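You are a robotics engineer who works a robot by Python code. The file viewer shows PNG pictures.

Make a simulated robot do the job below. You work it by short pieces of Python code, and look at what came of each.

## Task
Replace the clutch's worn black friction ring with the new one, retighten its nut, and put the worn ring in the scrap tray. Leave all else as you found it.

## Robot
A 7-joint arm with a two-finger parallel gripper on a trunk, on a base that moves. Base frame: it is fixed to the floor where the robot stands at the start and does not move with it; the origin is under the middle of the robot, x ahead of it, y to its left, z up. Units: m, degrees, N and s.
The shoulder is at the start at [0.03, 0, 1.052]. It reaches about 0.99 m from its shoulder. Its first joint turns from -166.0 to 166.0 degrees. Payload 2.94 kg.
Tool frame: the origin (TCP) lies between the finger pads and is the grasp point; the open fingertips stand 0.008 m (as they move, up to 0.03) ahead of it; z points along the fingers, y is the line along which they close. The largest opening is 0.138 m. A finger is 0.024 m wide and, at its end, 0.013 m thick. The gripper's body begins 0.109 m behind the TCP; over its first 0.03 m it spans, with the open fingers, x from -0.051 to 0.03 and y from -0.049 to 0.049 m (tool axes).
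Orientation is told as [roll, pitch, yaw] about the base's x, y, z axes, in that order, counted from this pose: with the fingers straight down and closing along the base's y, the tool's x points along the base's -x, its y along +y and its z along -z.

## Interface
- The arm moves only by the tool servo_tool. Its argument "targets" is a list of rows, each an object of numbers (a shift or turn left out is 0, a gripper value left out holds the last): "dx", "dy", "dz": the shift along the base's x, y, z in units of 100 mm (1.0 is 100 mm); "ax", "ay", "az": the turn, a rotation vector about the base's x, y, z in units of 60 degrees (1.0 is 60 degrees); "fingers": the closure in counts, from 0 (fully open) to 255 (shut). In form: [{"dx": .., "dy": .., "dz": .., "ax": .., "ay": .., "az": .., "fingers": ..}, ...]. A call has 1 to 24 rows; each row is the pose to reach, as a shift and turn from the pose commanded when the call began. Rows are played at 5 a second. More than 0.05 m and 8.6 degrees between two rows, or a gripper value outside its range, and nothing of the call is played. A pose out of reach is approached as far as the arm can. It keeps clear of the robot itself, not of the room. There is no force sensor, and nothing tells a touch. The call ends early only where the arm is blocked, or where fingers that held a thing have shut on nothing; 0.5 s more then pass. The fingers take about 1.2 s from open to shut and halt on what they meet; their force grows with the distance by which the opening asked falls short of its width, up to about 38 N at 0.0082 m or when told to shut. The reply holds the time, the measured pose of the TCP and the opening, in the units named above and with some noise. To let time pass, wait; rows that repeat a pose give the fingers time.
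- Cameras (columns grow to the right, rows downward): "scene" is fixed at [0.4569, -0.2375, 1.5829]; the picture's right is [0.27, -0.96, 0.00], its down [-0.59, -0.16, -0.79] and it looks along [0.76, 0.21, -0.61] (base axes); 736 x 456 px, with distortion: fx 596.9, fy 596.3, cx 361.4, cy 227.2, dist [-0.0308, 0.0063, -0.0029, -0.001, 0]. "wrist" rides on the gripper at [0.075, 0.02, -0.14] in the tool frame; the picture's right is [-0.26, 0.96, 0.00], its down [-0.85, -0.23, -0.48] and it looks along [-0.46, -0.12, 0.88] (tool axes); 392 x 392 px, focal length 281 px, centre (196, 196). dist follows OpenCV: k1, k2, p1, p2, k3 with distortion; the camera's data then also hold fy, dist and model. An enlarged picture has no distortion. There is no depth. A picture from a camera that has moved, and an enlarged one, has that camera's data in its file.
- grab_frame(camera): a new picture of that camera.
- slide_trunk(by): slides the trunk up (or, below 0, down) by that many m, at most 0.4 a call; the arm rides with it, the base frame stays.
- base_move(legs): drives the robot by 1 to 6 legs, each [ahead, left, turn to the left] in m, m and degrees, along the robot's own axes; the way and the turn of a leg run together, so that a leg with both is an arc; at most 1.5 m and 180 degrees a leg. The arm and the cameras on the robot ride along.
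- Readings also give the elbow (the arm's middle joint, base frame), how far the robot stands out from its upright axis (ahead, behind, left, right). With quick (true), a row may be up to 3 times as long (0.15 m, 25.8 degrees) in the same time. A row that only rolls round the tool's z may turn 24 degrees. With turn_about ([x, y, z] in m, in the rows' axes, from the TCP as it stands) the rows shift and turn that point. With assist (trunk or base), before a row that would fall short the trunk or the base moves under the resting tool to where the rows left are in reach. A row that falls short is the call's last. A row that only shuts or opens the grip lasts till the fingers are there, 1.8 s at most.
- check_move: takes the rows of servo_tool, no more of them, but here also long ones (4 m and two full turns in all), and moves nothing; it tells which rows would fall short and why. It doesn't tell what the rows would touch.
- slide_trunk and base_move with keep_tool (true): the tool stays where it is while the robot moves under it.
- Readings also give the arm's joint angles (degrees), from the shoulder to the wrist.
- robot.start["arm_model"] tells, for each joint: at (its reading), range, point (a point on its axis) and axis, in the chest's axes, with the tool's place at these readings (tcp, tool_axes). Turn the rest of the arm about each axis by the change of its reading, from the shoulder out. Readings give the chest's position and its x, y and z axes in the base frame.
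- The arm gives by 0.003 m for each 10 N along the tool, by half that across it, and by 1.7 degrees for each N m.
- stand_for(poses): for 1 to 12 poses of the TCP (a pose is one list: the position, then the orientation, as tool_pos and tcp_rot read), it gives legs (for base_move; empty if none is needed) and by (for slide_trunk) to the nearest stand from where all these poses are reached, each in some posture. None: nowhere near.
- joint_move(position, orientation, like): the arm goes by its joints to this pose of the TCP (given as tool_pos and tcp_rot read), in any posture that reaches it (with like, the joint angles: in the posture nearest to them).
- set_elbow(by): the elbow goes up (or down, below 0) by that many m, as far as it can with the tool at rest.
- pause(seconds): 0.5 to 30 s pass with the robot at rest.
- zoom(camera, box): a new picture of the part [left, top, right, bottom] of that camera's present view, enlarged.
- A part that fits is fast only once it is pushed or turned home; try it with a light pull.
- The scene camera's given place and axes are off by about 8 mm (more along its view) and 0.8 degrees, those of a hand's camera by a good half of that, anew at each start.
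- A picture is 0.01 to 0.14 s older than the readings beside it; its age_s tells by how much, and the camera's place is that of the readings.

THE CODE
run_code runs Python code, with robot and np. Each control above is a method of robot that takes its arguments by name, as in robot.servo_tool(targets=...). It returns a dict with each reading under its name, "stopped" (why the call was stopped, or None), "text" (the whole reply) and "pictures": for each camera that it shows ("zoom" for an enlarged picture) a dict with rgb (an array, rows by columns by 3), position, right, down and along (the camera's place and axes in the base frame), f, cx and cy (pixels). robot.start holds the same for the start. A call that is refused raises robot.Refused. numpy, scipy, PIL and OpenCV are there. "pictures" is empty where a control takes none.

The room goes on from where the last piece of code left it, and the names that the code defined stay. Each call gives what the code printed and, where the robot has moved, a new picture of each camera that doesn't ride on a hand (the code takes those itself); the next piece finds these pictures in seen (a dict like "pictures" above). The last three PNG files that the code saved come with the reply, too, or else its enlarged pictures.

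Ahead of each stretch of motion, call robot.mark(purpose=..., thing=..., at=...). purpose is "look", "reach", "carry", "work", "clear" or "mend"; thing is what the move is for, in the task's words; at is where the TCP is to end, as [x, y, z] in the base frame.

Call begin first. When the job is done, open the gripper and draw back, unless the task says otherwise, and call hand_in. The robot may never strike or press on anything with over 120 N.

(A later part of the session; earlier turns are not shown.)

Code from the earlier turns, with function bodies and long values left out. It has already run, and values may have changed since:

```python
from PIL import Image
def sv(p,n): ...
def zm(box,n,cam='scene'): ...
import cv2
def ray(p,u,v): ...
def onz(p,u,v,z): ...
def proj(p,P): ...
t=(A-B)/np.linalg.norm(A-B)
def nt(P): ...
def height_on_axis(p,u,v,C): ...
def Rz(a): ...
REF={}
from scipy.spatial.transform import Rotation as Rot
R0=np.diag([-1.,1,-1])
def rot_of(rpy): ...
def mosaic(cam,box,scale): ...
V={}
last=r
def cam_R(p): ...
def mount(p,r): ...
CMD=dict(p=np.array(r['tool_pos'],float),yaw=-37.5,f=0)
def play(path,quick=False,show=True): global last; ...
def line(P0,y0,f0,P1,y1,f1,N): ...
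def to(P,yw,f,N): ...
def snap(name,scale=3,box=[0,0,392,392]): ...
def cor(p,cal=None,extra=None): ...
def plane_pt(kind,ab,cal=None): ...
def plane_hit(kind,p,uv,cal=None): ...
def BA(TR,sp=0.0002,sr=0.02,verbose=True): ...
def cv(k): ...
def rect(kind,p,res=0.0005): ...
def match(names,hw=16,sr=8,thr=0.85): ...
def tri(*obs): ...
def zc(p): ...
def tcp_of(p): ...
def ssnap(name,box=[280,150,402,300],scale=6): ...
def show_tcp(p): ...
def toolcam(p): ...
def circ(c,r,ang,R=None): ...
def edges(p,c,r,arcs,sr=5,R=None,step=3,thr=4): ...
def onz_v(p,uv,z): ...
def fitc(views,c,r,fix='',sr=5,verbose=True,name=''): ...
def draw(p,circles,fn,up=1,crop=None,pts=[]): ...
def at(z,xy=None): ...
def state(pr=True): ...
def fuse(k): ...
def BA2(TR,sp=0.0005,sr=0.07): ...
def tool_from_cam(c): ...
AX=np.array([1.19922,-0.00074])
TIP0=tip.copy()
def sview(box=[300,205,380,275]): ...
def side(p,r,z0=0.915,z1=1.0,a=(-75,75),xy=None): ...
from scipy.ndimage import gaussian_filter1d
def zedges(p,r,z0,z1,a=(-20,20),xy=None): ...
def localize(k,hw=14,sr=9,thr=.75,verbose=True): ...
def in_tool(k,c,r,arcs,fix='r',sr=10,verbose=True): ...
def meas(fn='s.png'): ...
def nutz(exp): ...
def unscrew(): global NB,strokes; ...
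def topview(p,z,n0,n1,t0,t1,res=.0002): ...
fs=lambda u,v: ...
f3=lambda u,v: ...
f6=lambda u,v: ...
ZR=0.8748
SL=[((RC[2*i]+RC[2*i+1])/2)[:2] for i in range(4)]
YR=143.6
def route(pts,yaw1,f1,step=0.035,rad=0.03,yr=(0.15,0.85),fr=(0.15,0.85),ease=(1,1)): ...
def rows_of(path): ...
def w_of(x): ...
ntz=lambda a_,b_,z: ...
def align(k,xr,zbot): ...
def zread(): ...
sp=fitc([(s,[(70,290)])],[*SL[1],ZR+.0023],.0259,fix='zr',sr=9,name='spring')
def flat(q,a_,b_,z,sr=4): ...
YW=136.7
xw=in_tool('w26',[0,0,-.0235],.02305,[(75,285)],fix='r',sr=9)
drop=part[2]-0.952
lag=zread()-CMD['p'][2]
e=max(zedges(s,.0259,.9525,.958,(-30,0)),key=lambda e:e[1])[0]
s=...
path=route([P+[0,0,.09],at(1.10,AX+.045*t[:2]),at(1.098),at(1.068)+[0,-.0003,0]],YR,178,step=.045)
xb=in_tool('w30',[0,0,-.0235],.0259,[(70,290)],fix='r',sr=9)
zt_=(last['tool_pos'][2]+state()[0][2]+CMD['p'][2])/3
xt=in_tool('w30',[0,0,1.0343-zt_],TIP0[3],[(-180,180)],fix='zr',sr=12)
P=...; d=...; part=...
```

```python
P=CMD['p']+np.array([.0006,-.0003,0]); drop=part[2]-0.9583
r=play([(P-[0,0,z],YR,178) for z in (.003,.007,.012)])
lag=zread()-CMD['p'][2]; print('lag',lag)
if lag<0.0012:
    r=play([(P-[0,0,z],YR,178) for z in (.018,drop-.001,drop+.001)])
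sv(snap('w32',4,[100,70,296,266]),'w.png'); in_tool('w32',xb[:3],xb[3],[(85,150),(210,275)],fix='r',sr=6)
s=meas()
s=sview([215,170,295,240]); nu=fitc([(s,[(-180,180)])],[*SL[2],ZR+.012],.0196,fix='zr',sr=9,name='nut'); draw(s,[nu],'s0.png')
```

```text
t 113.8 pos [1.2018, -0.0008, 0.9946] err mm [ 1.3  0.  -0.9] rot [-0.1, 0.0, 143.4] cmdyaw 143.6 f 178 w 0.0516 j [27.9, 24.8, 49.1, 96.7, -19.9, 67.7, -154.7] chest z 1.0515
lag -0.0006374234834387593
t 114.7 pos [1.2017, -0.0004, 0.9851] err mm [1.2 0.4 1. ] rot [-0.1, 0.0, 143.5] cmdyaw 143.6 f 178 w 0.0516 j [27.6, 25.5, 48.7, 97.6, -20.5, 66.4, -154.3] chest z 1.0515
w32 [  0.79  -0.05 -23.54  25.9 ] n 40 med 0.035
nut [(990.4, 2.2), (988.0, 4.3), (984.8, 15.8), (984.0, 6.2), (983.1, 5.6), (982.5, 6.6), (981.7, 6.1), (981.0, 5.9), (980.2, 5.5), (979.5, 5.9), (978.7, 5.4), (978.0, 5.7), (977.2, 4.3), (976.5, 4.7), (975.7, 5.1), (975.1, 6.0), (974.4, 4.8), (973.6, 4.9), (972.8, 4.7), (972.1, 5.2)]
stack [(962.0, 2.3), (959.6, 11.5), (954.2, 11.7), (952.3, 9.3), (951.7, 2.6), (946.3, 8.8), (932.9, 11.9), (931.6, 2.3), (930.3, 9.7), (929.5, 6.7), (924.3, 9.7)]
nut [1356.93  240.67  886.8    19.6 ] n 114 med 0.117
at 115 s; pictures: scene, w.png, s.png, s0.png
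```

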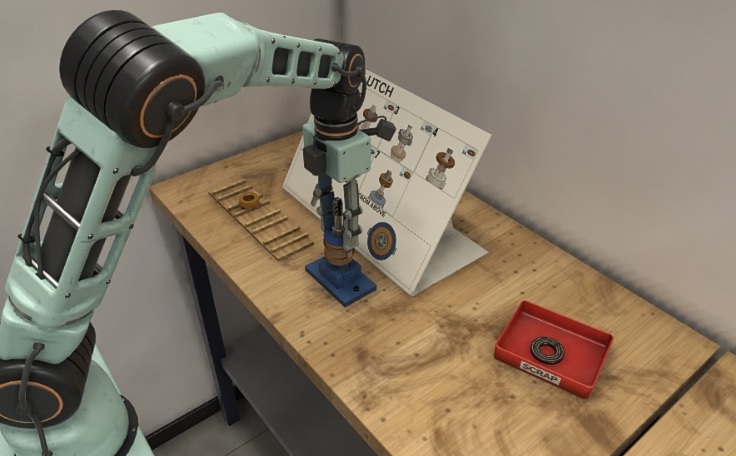

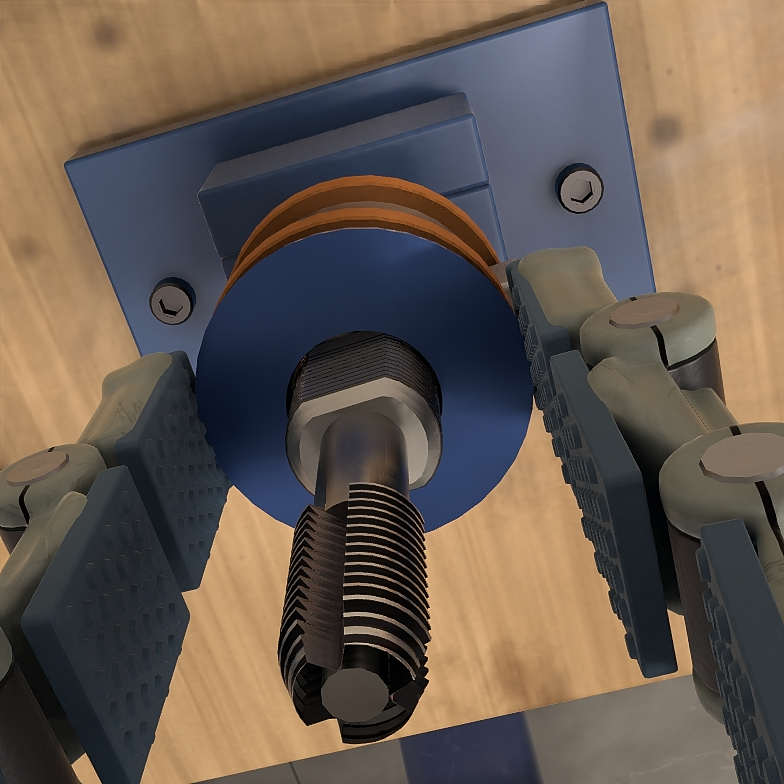

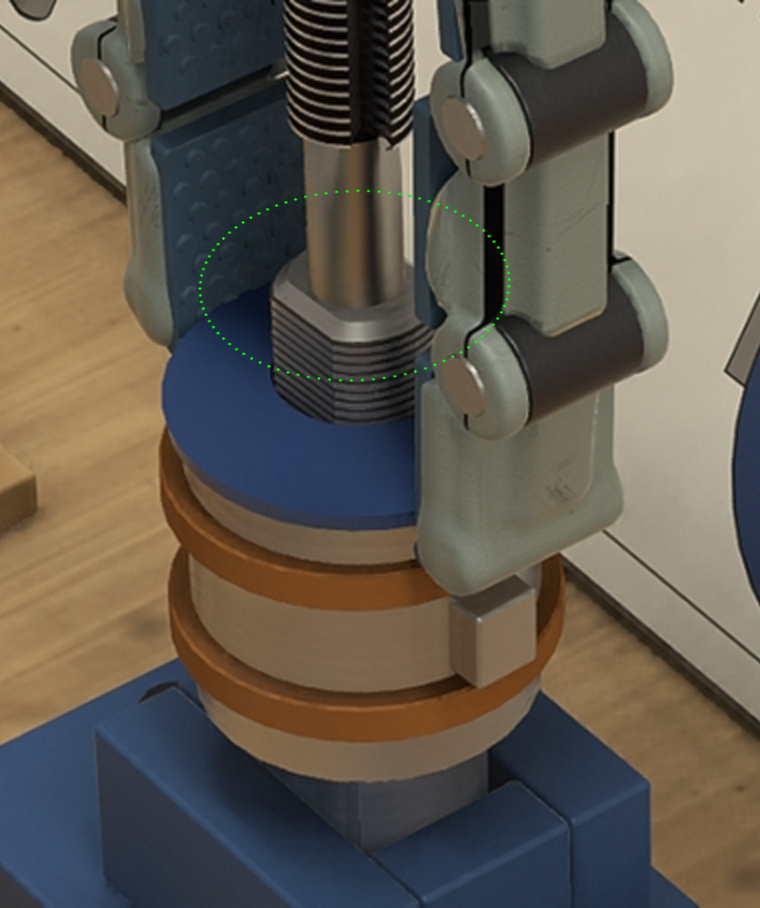

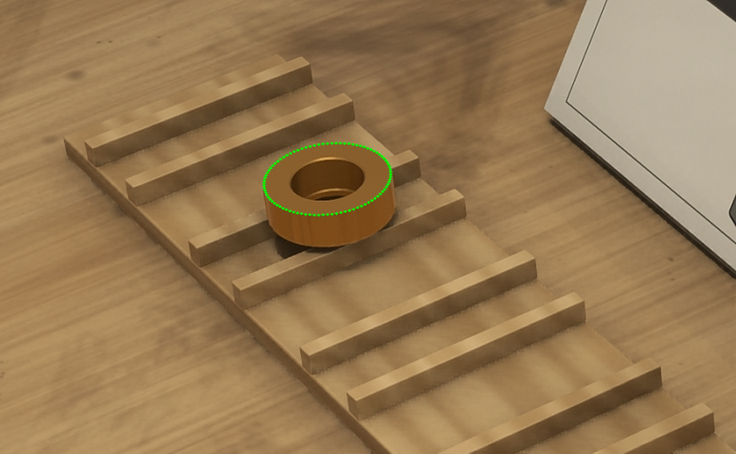

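```python
nu=fitc([(s,[(-180,180)])],onz(s,*proj(s,nu[:3]),.8903),.0196,fix='zr',sr=4,name='nut')
fitc([(s,[(-180,180)]),(cv('w13f'),[(20,190)])],nu[:3],.0196,fix='r',sr=7,name='nut two views')
P=CMD['p']+[0,0,-.0006]
robot.mark(purpose='clear',thing="clutch's blue spring",at=[1.199,-0.001,0.984])
r=play([(P,YR,143)])
s=meas('s0.png')
e=max(zedges(s,.0259,.9565,.9602,(-30,0)),key=lambda e:e[1])[0]
if e<959.0:
    robot.mark(purpose='reach',thing="clutch's nut",at=[*nu[:2].round(3),0.907])
    up=P.copy(); up[2]=1.105; sh=np.array([-.0012,0,0])
    path=route([up,at(0.985,nu[:2])+sh,at(0.9075,nu[:2])+sh],YR,158,step=.045,fr=(.3,.7)); print(len(path))
    r=play(path)
    snap('w33',6,[130,100,260,230])
    x=in_tool('w33',[0,0,-.017],.0196,[(70,290)],fix='r',sr=18); draw(in_tool('w33',None,0,0),[x],'w.png')
    s=meas()
```

```text
nut [1352.41  238.21  890.3    19.6 ] n 115 med 0.102
nut two views [1352.02  237.99  890.6    19.6 ] n 171 med 0.084
t 115.2 pos [1.2011, -0.0011, 0.984] err mm [ 0.6 -0.3  0.5] rot [-0.1, -0.1, 143.4] cmdyaw 143.6 f 143 w 0.0605 j [27.6, 25.6, 48.7, 97.7, -20.6, 66.2, -154.2] chest z 1.0515
nut [(990.4, 1.6), (987.9, 5.9), (987.2, 1.3), (984.7, 15.4), (983.9, 6.2), (983.0, 6.1), (982.4, 6.7), (981.6, 5.4), (980.9, 5.3), (980.1, 5.0), (979.4, 5.7), (978.6, 5.6), (977.9, 6.6), (977.1, 4.6), (976.4, 4.6), (975.6, 4.1), (974.9, 5.2), (974.1, 4.4), (973.5, 4.9), (972.6, 4.8), (972.0, 4.3), (970.5, 6.1)]
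stack [(961.1, 2.6), (958.8, 12.6), (954.0, 12.5), (953.3, 1.5), (952.2, 8.8), (946.1, 9.6), (932.8, 13.3), (931.6, 2.2), (930.1, 10.6), (929.4, 6.9), (924.1, 10.1)]
15
t 118.6 pos [1.3536, 0.2383, 0.9087] err mm [ 1.9 -0.5  0.7] rot [0.2, 0.0, 143.5] cmdyaw 143.6 f 158.0 w 0.0531 j [-13.0, 45.4, 43.3, 79.7, -32.0, 67.6, -121.0] chest z 1.0515
w33 [  0.73  -0.67 -18.19  19.6 ] n 70 med 0.028
nut [(998.6, 1.2), (990.2, 4.1), (987.9, 8.7), (987.2, 1.6), (984.7, 21.1), (983.9, 6.6), (983.0, 5.7), (982.3, 6.6), (981.5, 4.6), (980.9, 5.0), (980.0, 3.9), (979.4, 5.9), (978.5, 5.2), (977.9, 6.6), (977.1, 4.7), (976.4, 4.9), (975.5, 4.3), (974.9, 5.9), (974.1, 4.7), (973.5, 5.3), (972.5, 4.0), (971.9, 4.0), (970.5, 10.4)]
stack [(961.1, 11.6), (958.8, 11.9), (954.0, 11.6), (953.3, 3.7), (952.2, 13.0), (951.4, 8.0), (946.1, 7.8), (932.8, 12.0), (931.6, 3.7), (930.1, 10.7), (929.4, 10.5), (924.1, 8.8)]
at 119 s; pictures: scene, s0.png, w.png, s.png
```

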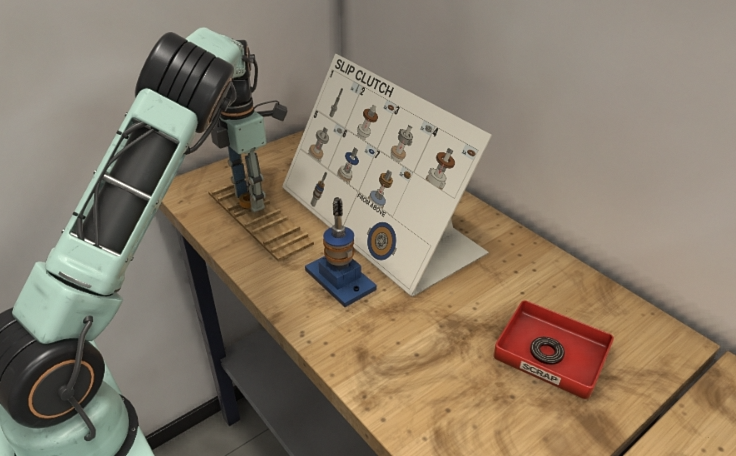

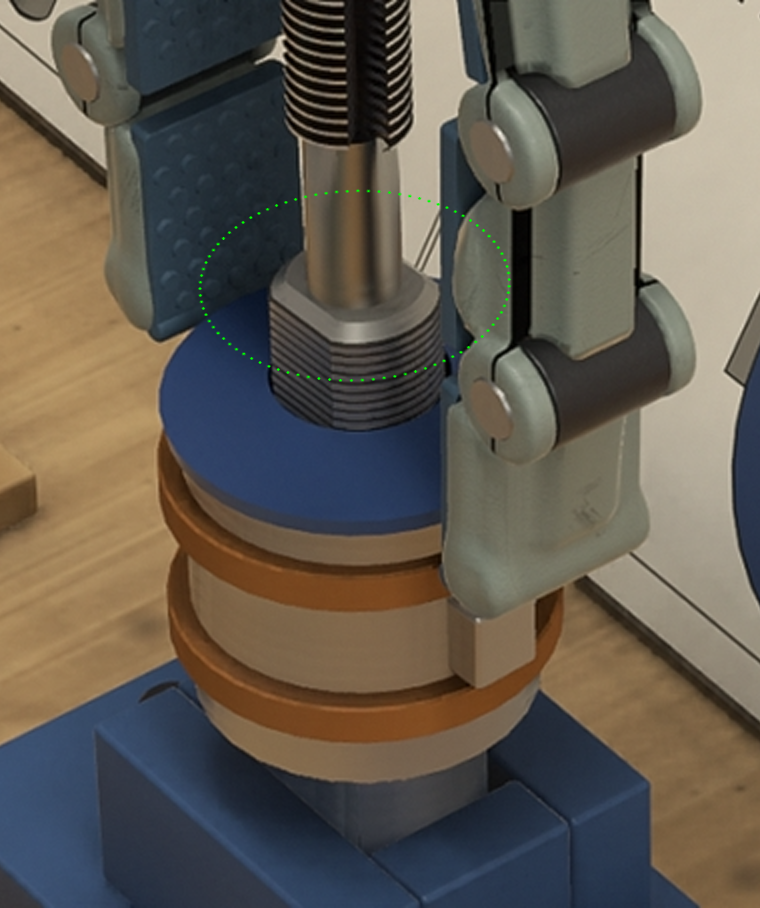

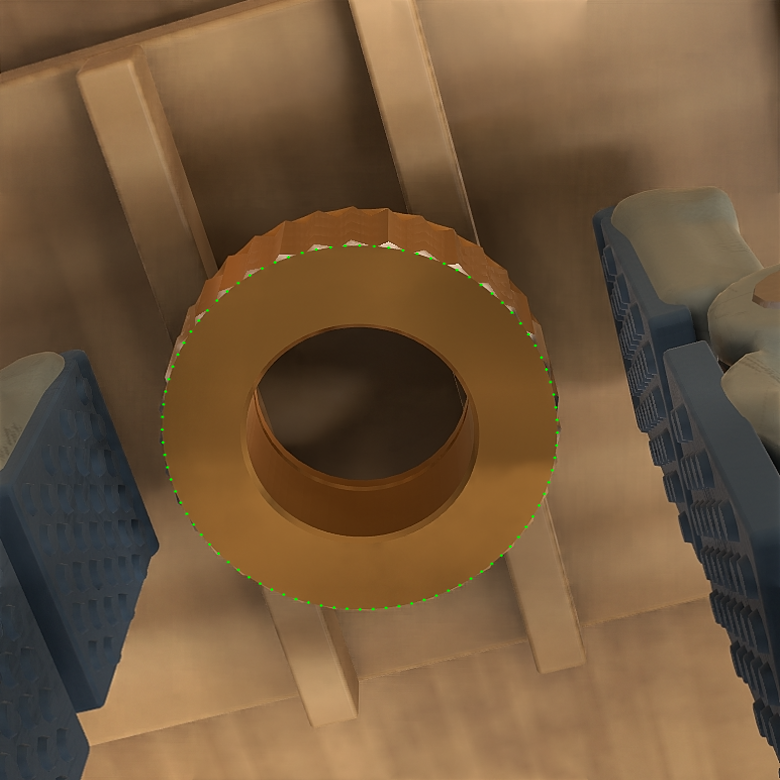

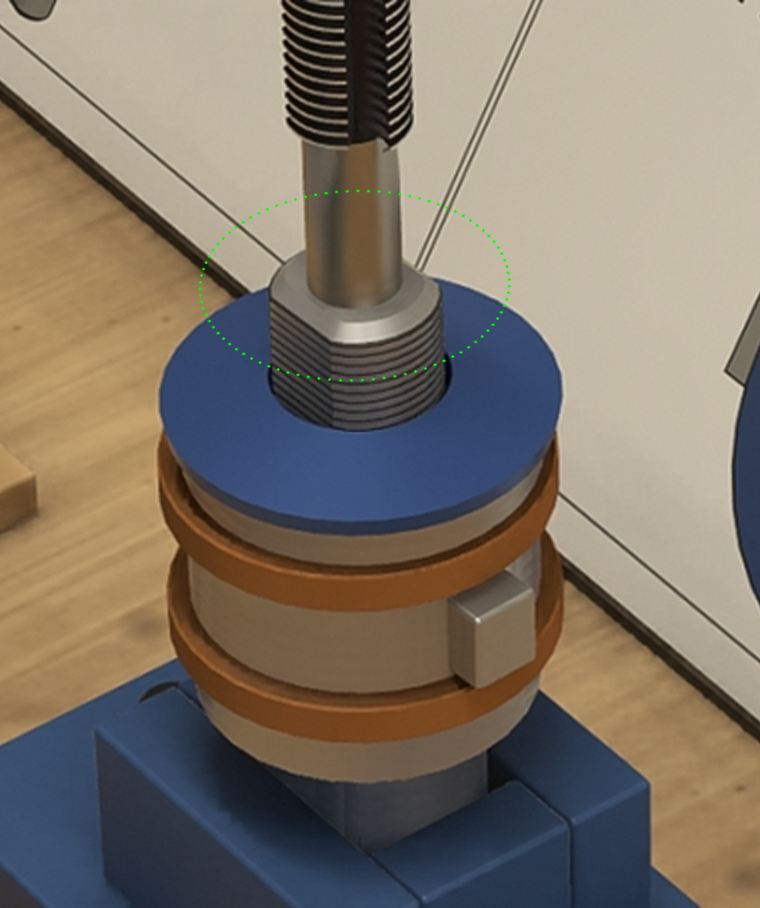

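```python
P=CMD['p']+w_of([.0004,-.0006])+[0,0,-.0015]
r=play([(P,YR,172),(P,YR,215)])
robot.mark(purpose='carry',thing="clutch's nut",at=[1.199,-0.001,1.001])
path=route([P+[0,0,.08],at(1.105,AX+.045*t[:2]),at(1.103),at(1.074)+[-.0003,-.0003,0]],157,215,step=.045,yr=(.2,.8)); print(len(path))
r=play(path)
snap('w34',6,[130,100,260,230])
xn=in_tool('w34',[0,0,-.0167],.0196,[(70,290)],fix='r',sr=10)
zt_=(last['tool_pos'][2]+state()[0][2]+CMD['p'][2])/3
xt=in_tool('w34',[0,0,1.0343-zt_],TIP0[3],[(60,300)],fix='zr',sr=12)
draw(in_tool('w34',None,0,0),[xn,xt],'w0.png'); sv(sview([300,170,380,240]),'s.png')
```

```text
t 119.5 pos [1.3526, 0.2381, 0.9075] err mm [ 0.9 -1.4  1. ] rot [0.2, 0.0, 143.5] cmdyaw 143.6 f 215 w 0.0396 j [-13.0, 45.4, 43.3, 79.7, -32.0, 67.5, -121.0] chest z 1.0515
13
t 122.5 pos [1.1999, 0.0001, 1.0745] err mm [0.5 0.5 0. ] rot [0.0, -0.2, 156.7] cmdyaw 157.0 f 215.0 w 0.0396 j [31.0, 22.4, 54.7, 87.5, -18.4, 79.7, -169.3] chest z 1.0518
w34 [  0.71  -0.01 -16.91  19.6 ] n 71 med 0.034
true tcp [1200.45   -2.65 1074.69] -cmd [ 1.03 -2.21  0.19] tip-axis [ 1.17 -1.88] rpy [ -0.01  -0.14 156.66]
w34 [  0.29  -0.17 -40.26   3.27] n 81 med 0.03
at 123 s; pictures: scene, w0.png, s.png
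```

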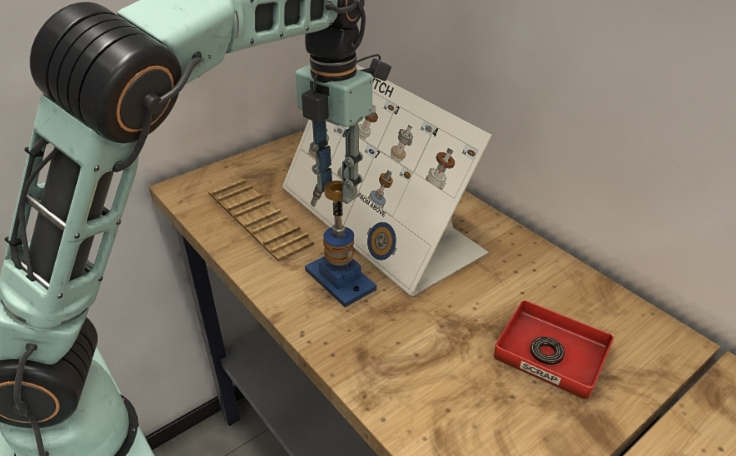

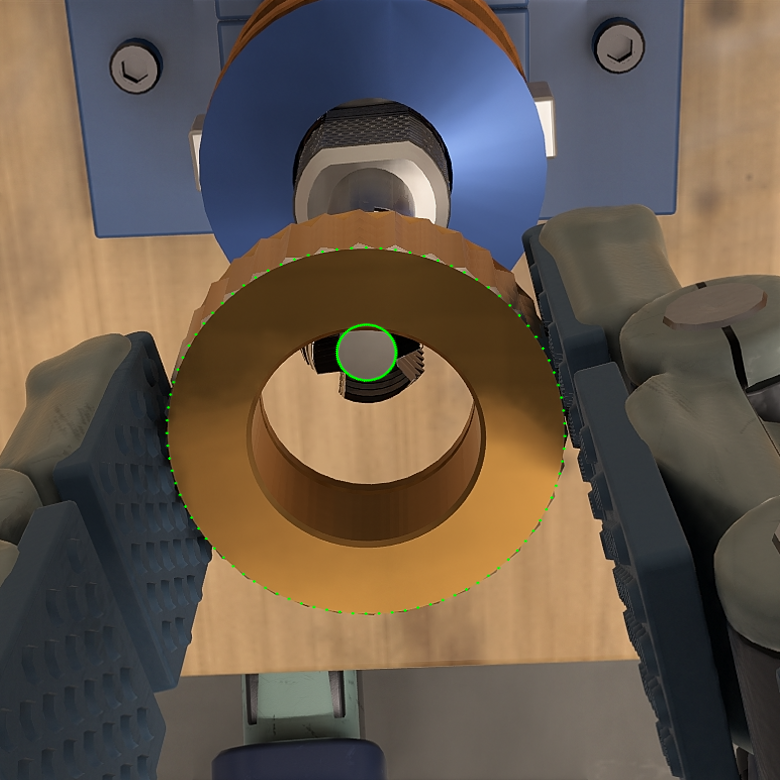

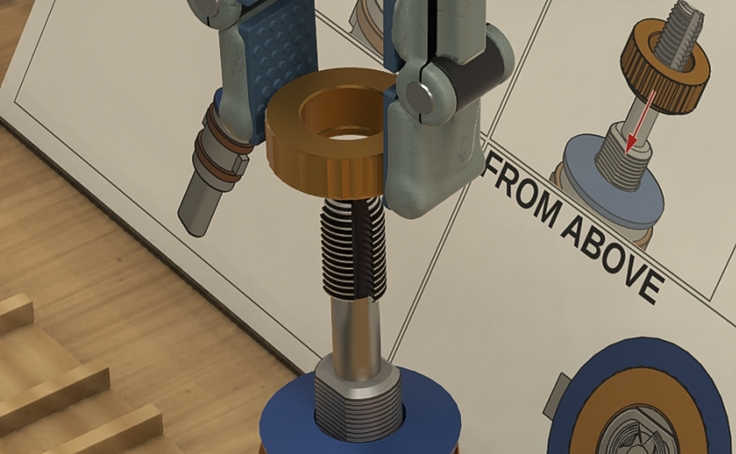

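```python
P=CMD['p']+w_of(xt-xn)*0.7; P[2]=1.0145
r=play(route([P],157,215,step=.025))
d,part=align('w35',xn,xn[2]-.012)
if np.linalg.norm(d)<.0015:
    P=CMD['p']+d*0.6; drop=part[2]-0.9722
    r=play([(P-[0,0,z],157,215) for z in (.003,.007,.011,drop)])
    s=meas(); print(zread()-CMD['p'][2])
```

```text
t 123.9 pos [1.2017, -0.0017, 1.0141] err mm [ 2.  -1.3 -0.4] rot [-0.1, -0.2, 156.7] cmdyaw 157.0 f 215.0 w 0.0396 j [30.3, 25.1, 53.0, 94.6, -20.9, 71.1, -167.2] chest z 1.0518
w35f n 1092 med px 0.47 tcp [1200.93   -2.2  1013.82] -cmd [ 1.2  -1.75 -0.68] tips-axis [ 1.63 -1.44] [  0.03  -0.19 156.72]
tip (wrist) [1199.67   -1.05 1034.3     3.27] n 121 med 0.041
tip (scene) [1199.09   -0.82 1034.3     3.27] n 115 med 0.074
part bottom [1200.19   -1.89  984.91] move by [-0.68  0.95]
t 124.9 pos [1.2002, -0.0007, 1.0017] err mm [ 0.9 -0.8 -0.1] rot [-0.1, -0.2, 156.8] cmdyaw 157 f 215 w 0.0396 j [30.3, 25.5, 52.7, 96.2, -21.4, 69.2, -166.8] chest z 1.0518
nut [(990.4, 10.3), (984.2, 1.5), (972.8, 4.5), (972.2, 19.7), (971.6, 5.3), (971.0, 3.1), (966.2, 1.6)]
stack [(960.8, 3.7), (958.5, 12.4), (953.7, 12.1), (953.0, 2.1), (951.8, 11.1), (951.1, 5.2), (945.8, 9.3), (932.6, 12.9), (931.8, 2.4), (929.9, 8.9), (929.1, 6.2), (923.9, 10.2)]
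-0.0004401557812785395
at 125 s; pictures: scene, w.png, s.png
```

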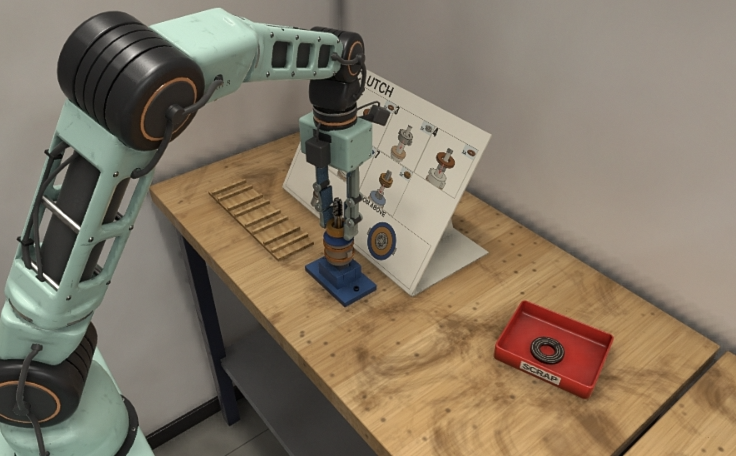

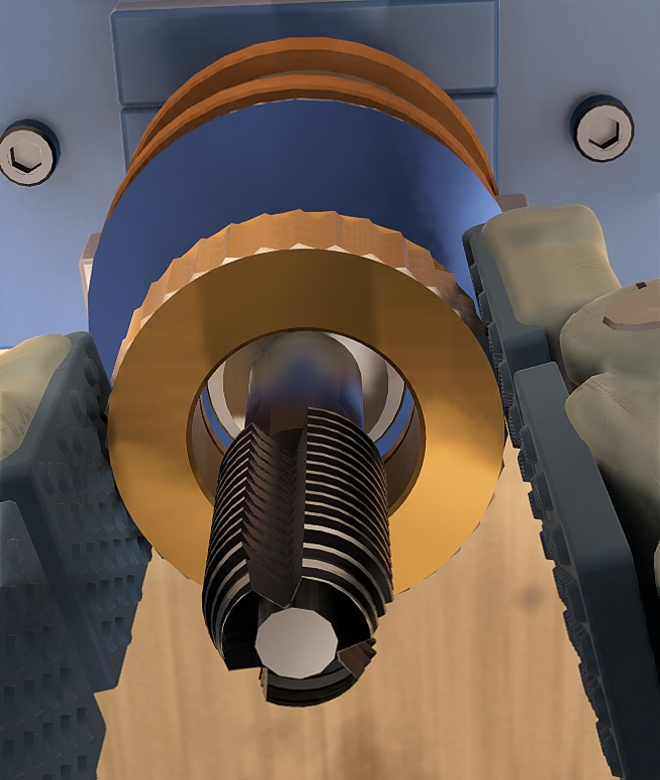

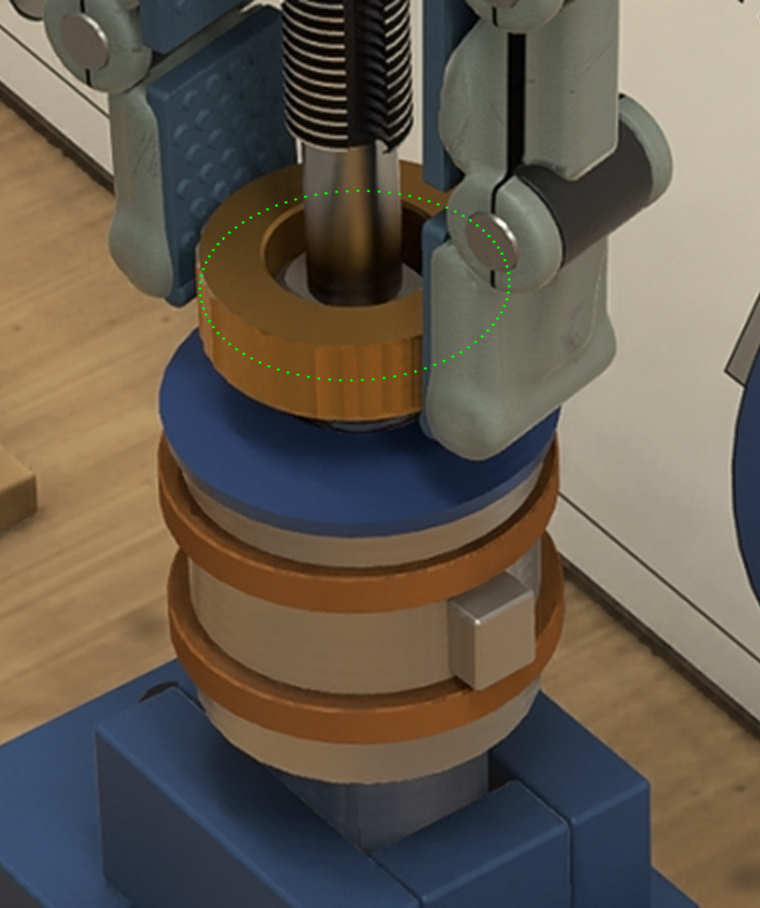

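```python
robot.mark(purpose='work',thing="clutch's nut",at=[1.199,-0.001,0.999])
P0=CMD['p']+[0,0,-.001]; P1=P0+[0,0,-.0015]
r=play([(P0,157,215)]+line(P0,157,215,P1,-198,215,15))
s=meas(); print(zread()-CMD['p'][2]); print(nutz(.9708)[:2])
```

```text
t 128.5 pos [1.2007, -0.0011, 1.0] err mm [ 1.4 -1.2  0.7] rot [0.1, 0.0, 161.8] cmdyaw -198.0 f 215.0 w 0.0396 j [-17.2, 18.0, -8.9, 96.5, 3.0, 65.7, 168.1] chest z 1.0517
nut [(990.4, 4.6), (989.5, 4.1), (983.3, 1.2), (971.9, 6.4), (971.2, 25.2), (965.8, 1.7)]
stack [(961.3, 5.0), (958.9, 12.3), (954.2, 12.3), (953.4, 2.2), (952.4, 11.7), (951.6, 5.1), (946.3, 8.5), (933.0, 12.7), (931.6, 2.5), (930.3, 11.4), (929.6, 8.7), (924.3, 9.3)]
0.0006049185311842731
(970.9, 0.3)
at 129 s; pictures: scene, s.png
```

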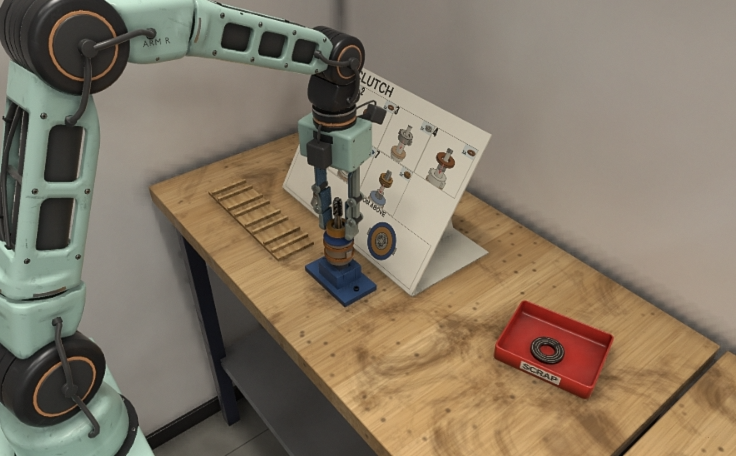

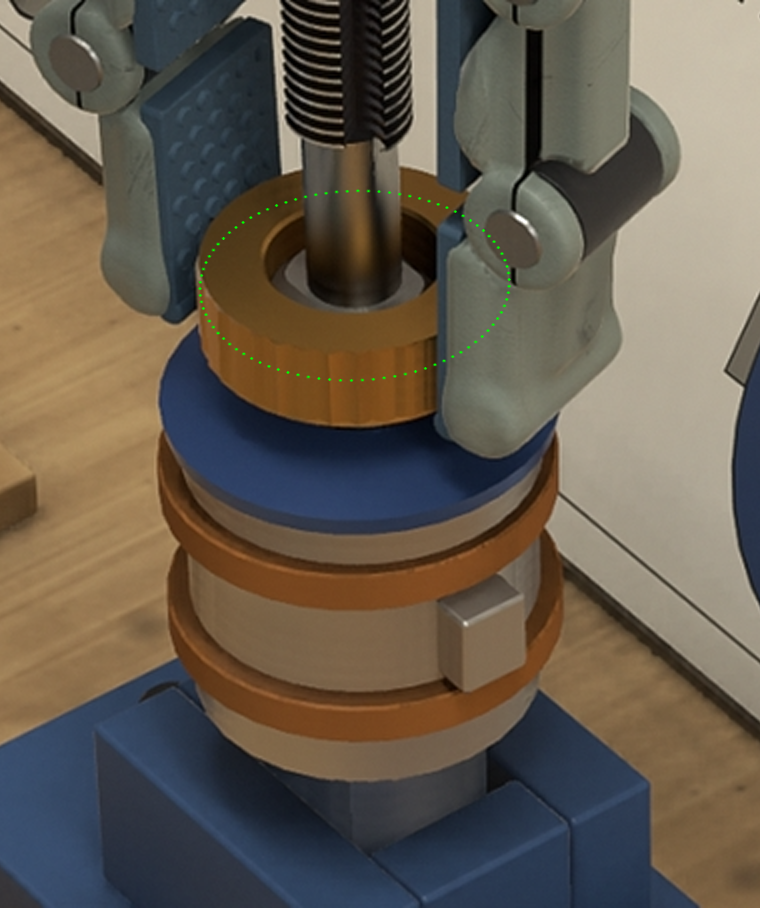

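```python
NB=970.9
def screw(y1=-198,N=15,drop=.0018):
    global NB
    P0=CMD['p'].copy(); z=NB/1000+0.028; P=at(z)+[-.0004,0,0]
    r=play([(P0,CMD['yaw'],158)]+line(P0,CMD['yaw'],158,P,157,158,15)+[(P,157,215)],show=False)
    a_,b_,s=nutz(NB/1000)
    if r['stopped'] or abs(a_-NB)>0.5: print('changed on release',NB,a_,b_); NB=a_; return False
    r=play(to(P-[0,0,drop],y1,215,N))
    c_,d_,s=nutz(NB/1000-.001); print('before',a_,b_,'after',c_,d_); NB=c_; state()
    return not r['stopped'] and abs(a_-c_-1.5)<0.4
for i in range(3):
    if not screw(drop=.0018 if i<2 else .0015): break
s=meas(); sv(snap('w36',6,[130,100,260,230]),'w.png')
```

```text
t 136.6 pos [1.2009, 0.0003, 0.9982] err mm [1.6 0.4 0.6] rot [0.0, 0.1, 162.0] cmdyaw -198.0 f 215.0 w 0.0402 j [-17.0, 18.1, -8.7, 96.7, 2.9, 65.4, 168.1] chest z 1.0517
before 970.9 0.3 after 969.4 0.4
true tcp [1199.39   -1.24  997.69] -cmd [ 0.07 -1.1   0.09] tip-axis [ 0.12 -0.51] rpy [  0.05  -0.08 161.9 ]
t 144.7 pos [1.1994, 0.0004, 0.996] err mm [ 0.1  0.5 -0.1] rot [-0.1, 0.2, 161.9] cmdyaw -198.0 f 215.0 w 0.0395 j [-16.9, 18.1, -8.7, 97.1, 3.1, 65.0, 167.8] chest z 1.0523
before 969.5 0.3 after 968.1 0.3
true tcp [1199.14   -1.21  995.04] -cmd [-0.18 -1.07 -1.06] tip-axis [-0.04 -0.44] rpy [ -0.07   0.06 162.01]
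t 152.6 pos [1.2009, 0.0001, 0.9947] err mm [ 1.6  0.2 -0.4] rot [-0.2, 0.1, 162.6] cmdyaw -198.0 f 215.0 w 0.039 j [-17.7, 18.2, -9.8, 97.0, 3.6, 65.1, 166.7] chest z 1.0519
before 968.1 0.3 after 966.6 0.2
true tcp [1199.72   -2.08  994.31] -cmd [ 0.4  -1.94 -0.79] tip-axis [ 0.54 -1.29] rpy [ -0.12   0.03 162.66]
nut [(990.5, 4.3), (988.0, 8.5), (987.2, 1.3), (985.0, 16.4), (978.9, 1.1), (967.5, 6.4), (966.8, 21.1), (964.0, 2.6)]
stack [(961.0, 4.9), (958.7, 12.3), (954.0, 12.1), (953.3, 2.1), (952.2, 12.0), (951.4, 4.8), (946.1, 8.9), (932.9, 12.2), (931.6, 2.5), (930.2, 10.9), (929.5, 8.2), (924.2, 9.5)]
at 153 s; pictures: scene, s.png, w.png
```

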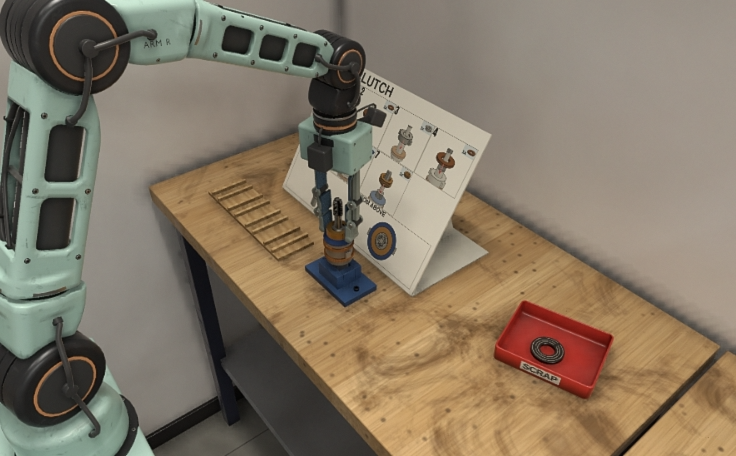

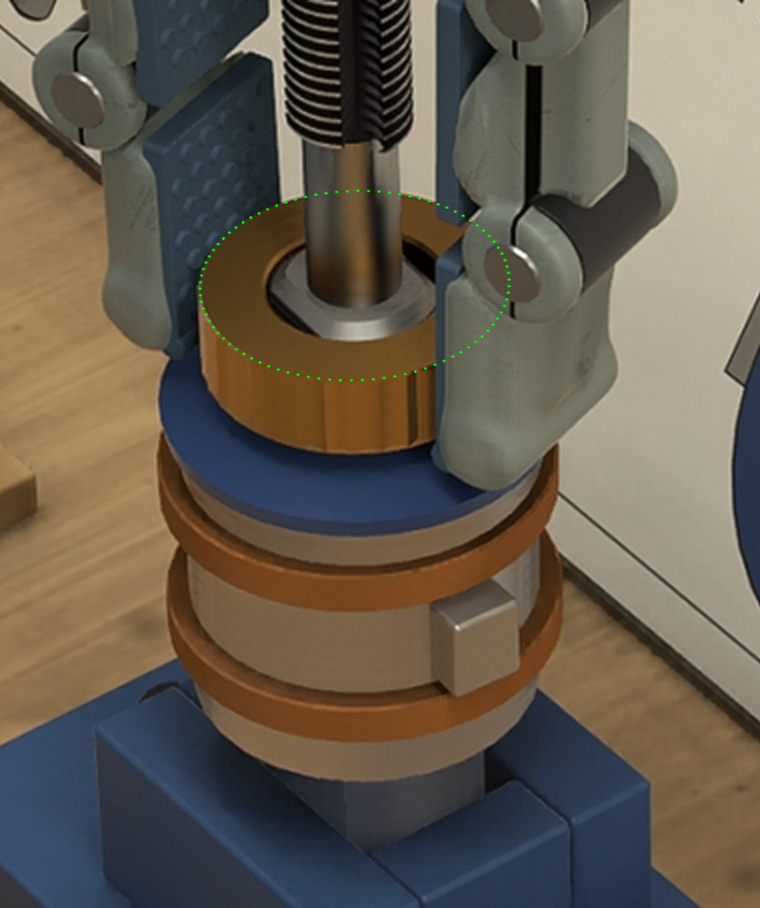

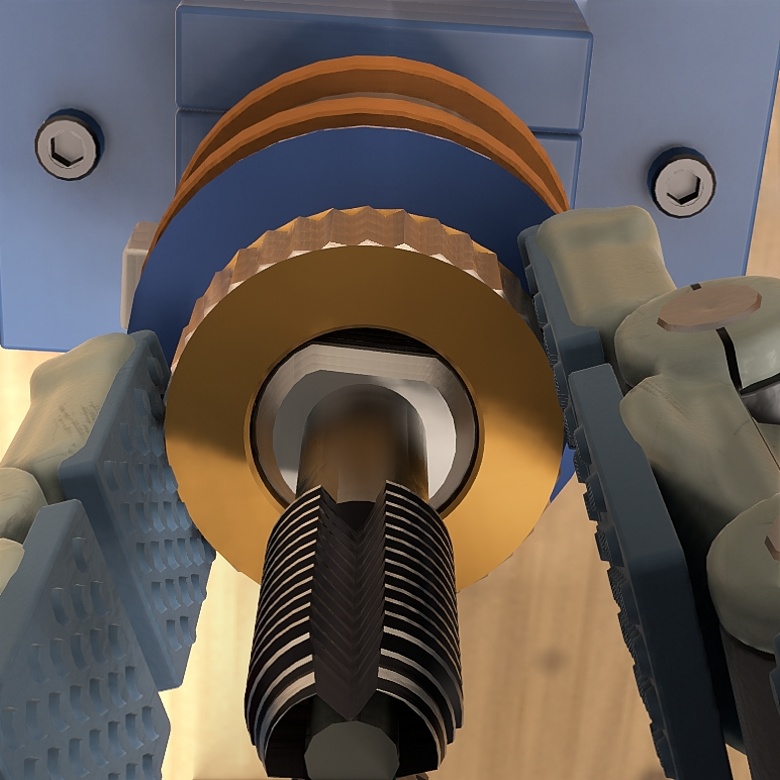

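```python
print([l for l in last['text'].split('\n') if 'allow' in l])
def flute_phase(k):
    q=in_tool(k,None,0,0); x=in_tool(k,[0,0,-.0165],.0196,[(70,140),(220,290)],fix='r',sr=12,verbose=False)
    d=q['position']-x[:3]; a0=np.arctan2(d[1],d[0]); ang=a0+np.radians(np.arange(-30,30,.2)); rr=np.arange(.0185,.0215,.00003)
    Rr,A_=np.meshgrid(rr,ang,indexing='ij'); uv=proj(q,np.stack([x[0]+Rr*np.cos(A_),x[1]+Rr*np.sin(A_),0*Rr+x[2]-.0115],-1)).astype(np.float32)
    im=cv2.remap(q['rgb'],uv[...,0],uv[...,1],cv2.INTER_LINEAR).astype(float); m=(im[...,0]>im[...,2]).sum(0).astype(float); m-=np.polyval(np.polyfit(ang-a0,m,2),ang-a0)
    return round(float(np.degrees(np.angle((m*np.exp(36j*ang)).sum()))/36),2)
print({k:flute_phase(k) for k in ['w4z','w5','w6','w7','w8','w34','w36']})
def tight(dy,N,k):
    r=play(to(CMD['p'],CMD['yaw']-dy,CMD['f'],N)); P_,R_=state(False)
    yw=(Rot.from_matrix(R_@R0).as_euler('xyz',degrees=True)[2]+last['tcp_rot'][2])/2; lag=(yw-CMD['yaw']+180)%360-180
    snap(k,6,[130,100,260,230]); ph=flute_phase(k); print('lag',round(lag,2),'phase',ph); return lag,ph
tight(8,1,'w37'); sv(V['w37'],'w.png')
```

```text
["joints allow a turn about the tool's z of: [10.0, -360.0]"]
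{'w4z': 2.07, 'w5': 2.19, 'w6': 2.1, 'w7': 3.3, 'w8': -2.16, 'w34': 1.59, 'w36': 4.72}
t 153.5 pos [1.2008, 0.0002, 0.9948] err mm [ 1.5  0.3 -0.3] rot [-0.2, 0.1, 155.2] cmdyaw -206.0 f 215.0 w 0.039 j [-26.3, 18.9, -20.6, 97.0, 7.4, 65.3, 171.0] chest z 1.052
lag 1.22 phase -2.37
at 153 s; pictures: scene, w.png
```

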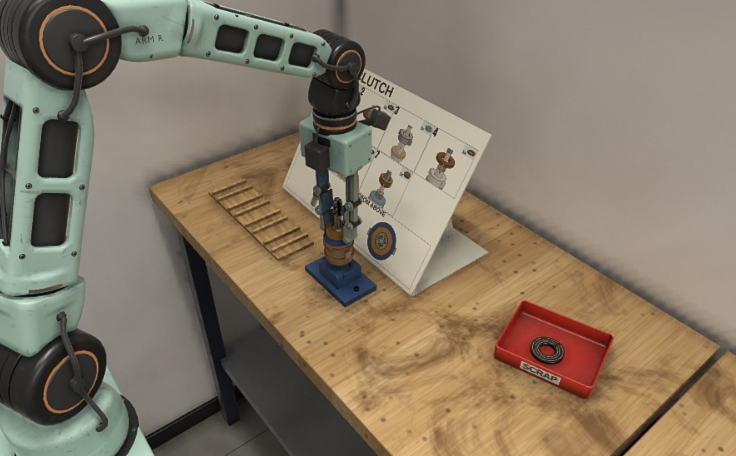

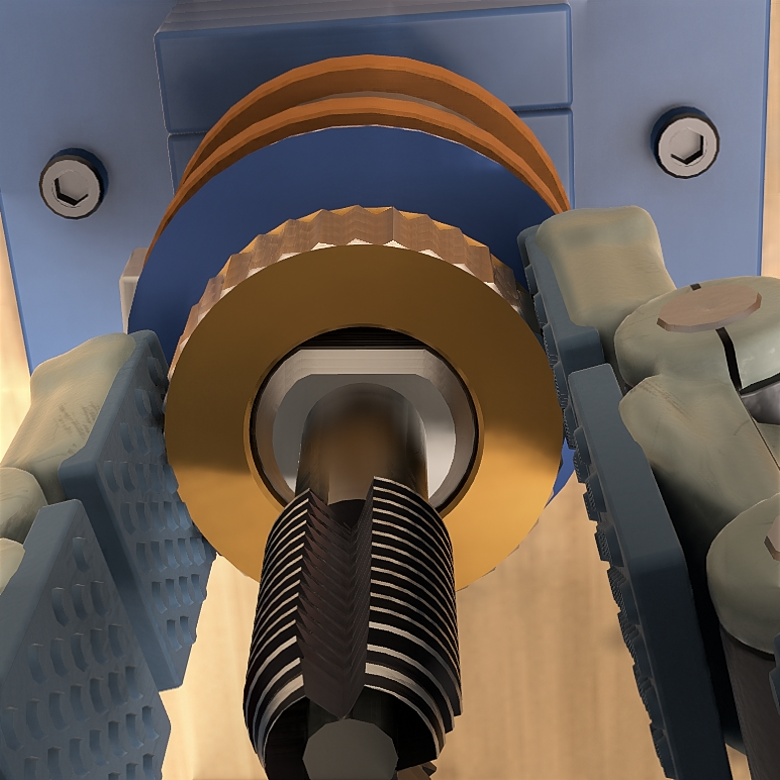

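```python
P=CMD['p'].copy(); P1=P+[0,0,-.0007]
r=play([(P,-206,160)]+line(P,-206,160,P1,-140,160,3)+[(P1,-140,255)])
snap('w38',6,[130,100,260,230]); ph=flute_phase('w38'); print('phase',ph); lag=(last['tcp_rot'][2]-CMD['yaw']+180)%360-180
for i in range(3):
    l2,p2=tight(8,1,'w39_%d'%i); turned=8-(l2-lag); slip=(p2-ph+1)%10-1
    print('hand',round(turned,1),'slip',round(slip,1),'nut',round(turned-slip,1)); lag,ph=l2,p2
    if i>0 and turned-slip<0.8: break
Image.fromarray(np.hstack([V['w38']['rgb'],V['w39_%d'%i]['rgb']])).save('w.png')
```

```text
t 155.6 pos [1.1997, 0.0002, 0.9939] err mm [ 0.4  0.3 -0.5] rot [-0.3, 0.0, -140.2] cmdyaw -140 f 255 w 0.039 j [-18.2, 18.6, -10.3, 96.6, 3.6, 65.5, 109.5] chest z 1.0521
phase 3.61
t 156.4 pos [1.1998, 0.0005, 0.9934] err mm [ 0.5  0.6 -1. ] rot [-0.3, -0.1, -146.6] cmdyaw -148.0 f 255.0 w 0.039 j [-18.9, 18.6, -11.3, 96.8, 4.1, 65.3, 115.5] chest z 1.0521
lag 1.39 phase -2.12
hand 6.4 slip 4.3 nut 2.1
t 157.0 pos [1.1998, -0.0004, 0.9939] err mm [ 0.5 -0.3 -0.5] rot [0.0, -0.1, -154.9] cmdyaw -156.0 f 255.0 w 0.0392 j [-20.2, 18.5, -12.7, 97.0, 4.4, 65.1, 123.7] chest z 1.052
lag 1.09 phase 1.86
hand 8.3 slip 4.0 nut 4.3
t 157.6 pos [1.1986, 0.0007, 0.9933] err mm [-0.7  0.8 -1.1] rot [-0.4, -0.2, -163.1] cmdyaw -164.0 f 255.0 w 0.0395 j [-21.1, 18.7, -14.0, 96.8, 5.0, 65.4, 131.3] chest z 1.0521
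lag 0.87 phase -0.2
hand 8.2 slip 7.9 nut 0.3
at 158 s; pictures: scene, w.png
```

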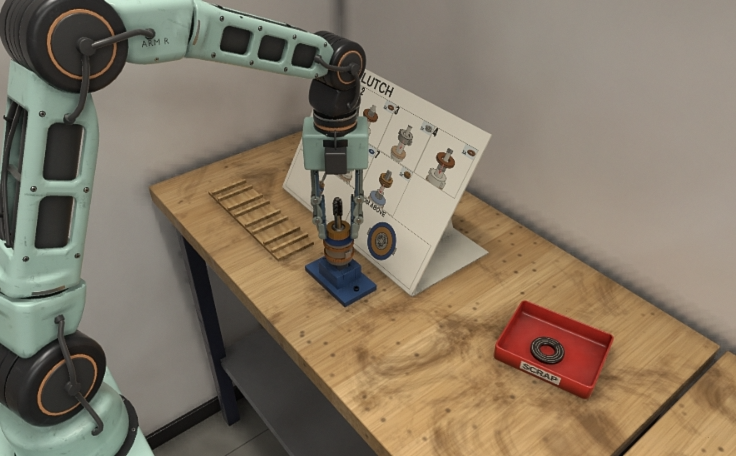

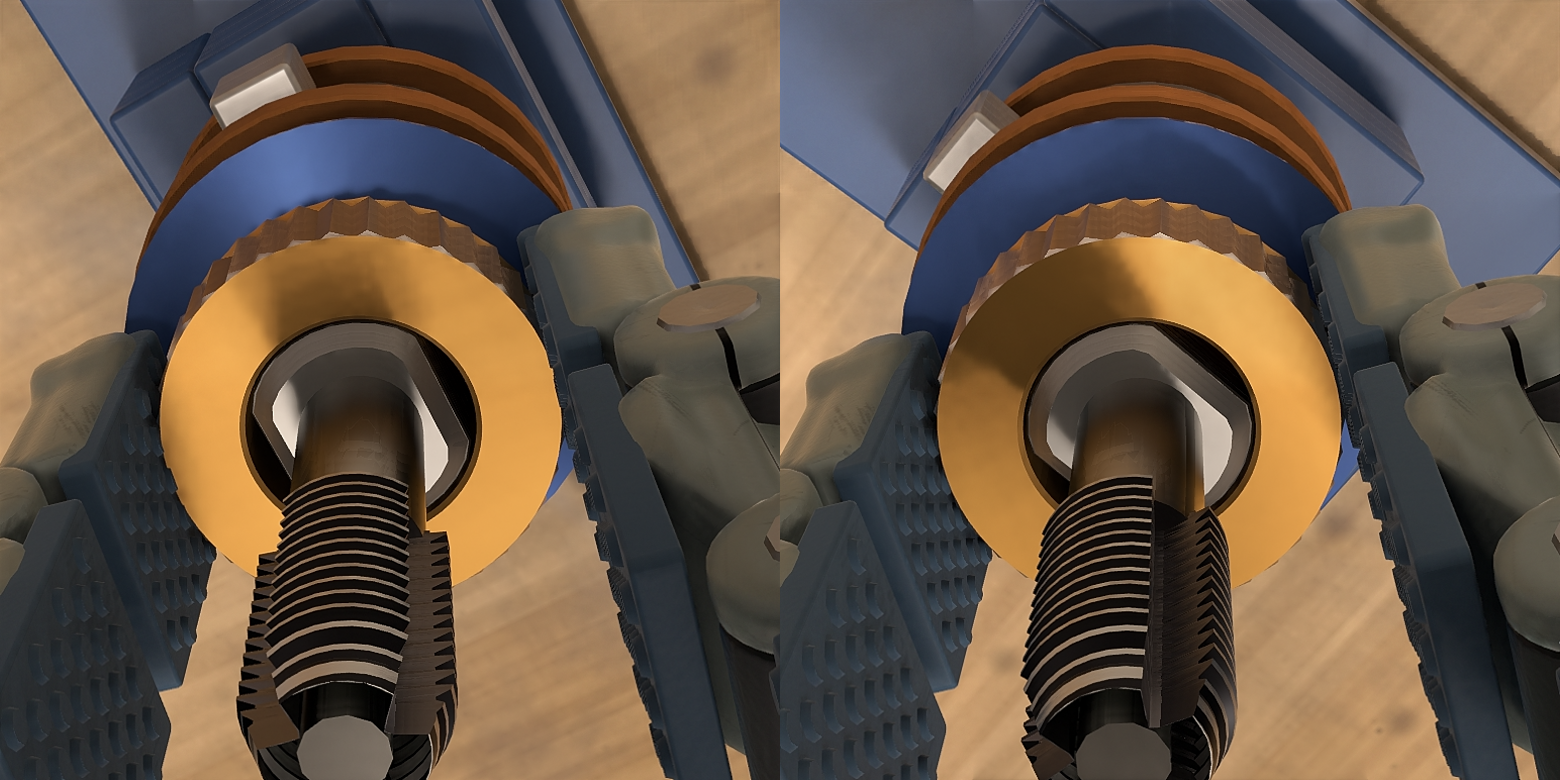

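```python
def sub(p,z,a=(-8,14),w=.0005):
    im,zs=side(p,.0196,z-.002,z+.002,a); g=np.linalg.norm(gaussian_filter1d(im.astype(float).mean(1),1.5,axis=0,order=1),axis=1); g[np.abs(zs-z)>w+.0001]=0; i=g.argmax()
    return (zs[i]-.0001*.5*(g[i-1]-g[i+1])/(g[i-1]-2*g[i]+g[i+1]))*1000
def depth():
    for k,box in (('mid',[300,215,380,275]),('top',[300,192,380,252])):
        for nm,p in (('start',zc(REF[k])),('now',sview(box))):
            a_,b_,c_,d_=sub(p,.9879),sub(p,.9849),sub(p,.9788),sub(p,.9667); print(k,nm,np.round([a_,a_-b_,a_-c_,a_-d_],3))
    Image.fromarray(np.hstack([REF['top']['rgb'][150:,220:500],p['rgb'][150:,220:500]])).resize((1680,912),Image.BICUBIC).save('s.png')
depth()
```

```text
mid start [987.887   3.123   9.19   21.305]
mid now [988.104   2.972   9.031  21.147]
top start [987.87    3.116   9.185  21.313]
top now [988.117   2.963   9.078  21.153]
at 158 s; pictures: s.png
```

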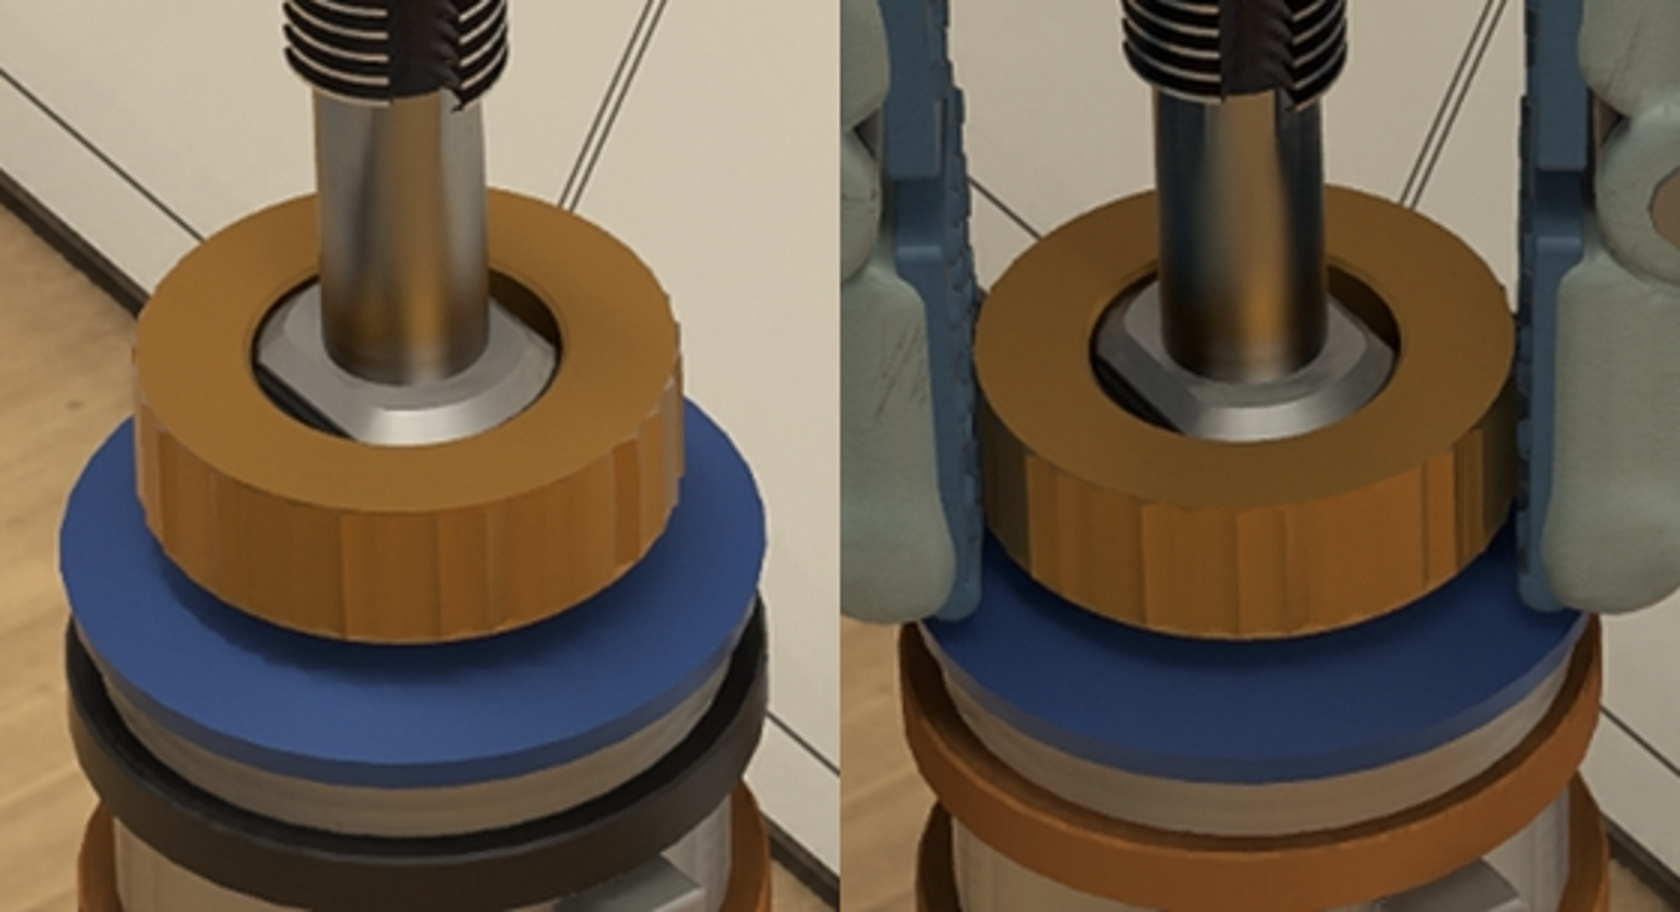

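```python
l2,p2=tight(38,3,'w40'); turned=38-(l2-lag); print('hand',turned,'nut advance mod 10',(turned-(p2-ph))%10); lag,ph=l2,p2
depth()
```

```text
t 159.0 pos [1.1987, 0.0001, 0.9931] err mm [-0.6  0.2 -1.3] rot [-0.1, -0.2, 158.3] cmdyaw -202.0 f 255.0 w 0.0395 j [-26.2, 19.2, -20.3, 96.9, 7.2, 65.4, 168.1] chest z 1.052
lag 0.32 phase -1.06
hand 38.55298220672711 nut advance mod 10 9.412982206727108
mid start [987.887   3.123   9.19   21.305]
mid now [987.998   2.953   9.031  21.113]
top start [987.87    3.116   9.185  21.313]
top now [988.034   3.002   9.023  21.161]
at 159 s; pictures: scene, s.png
```

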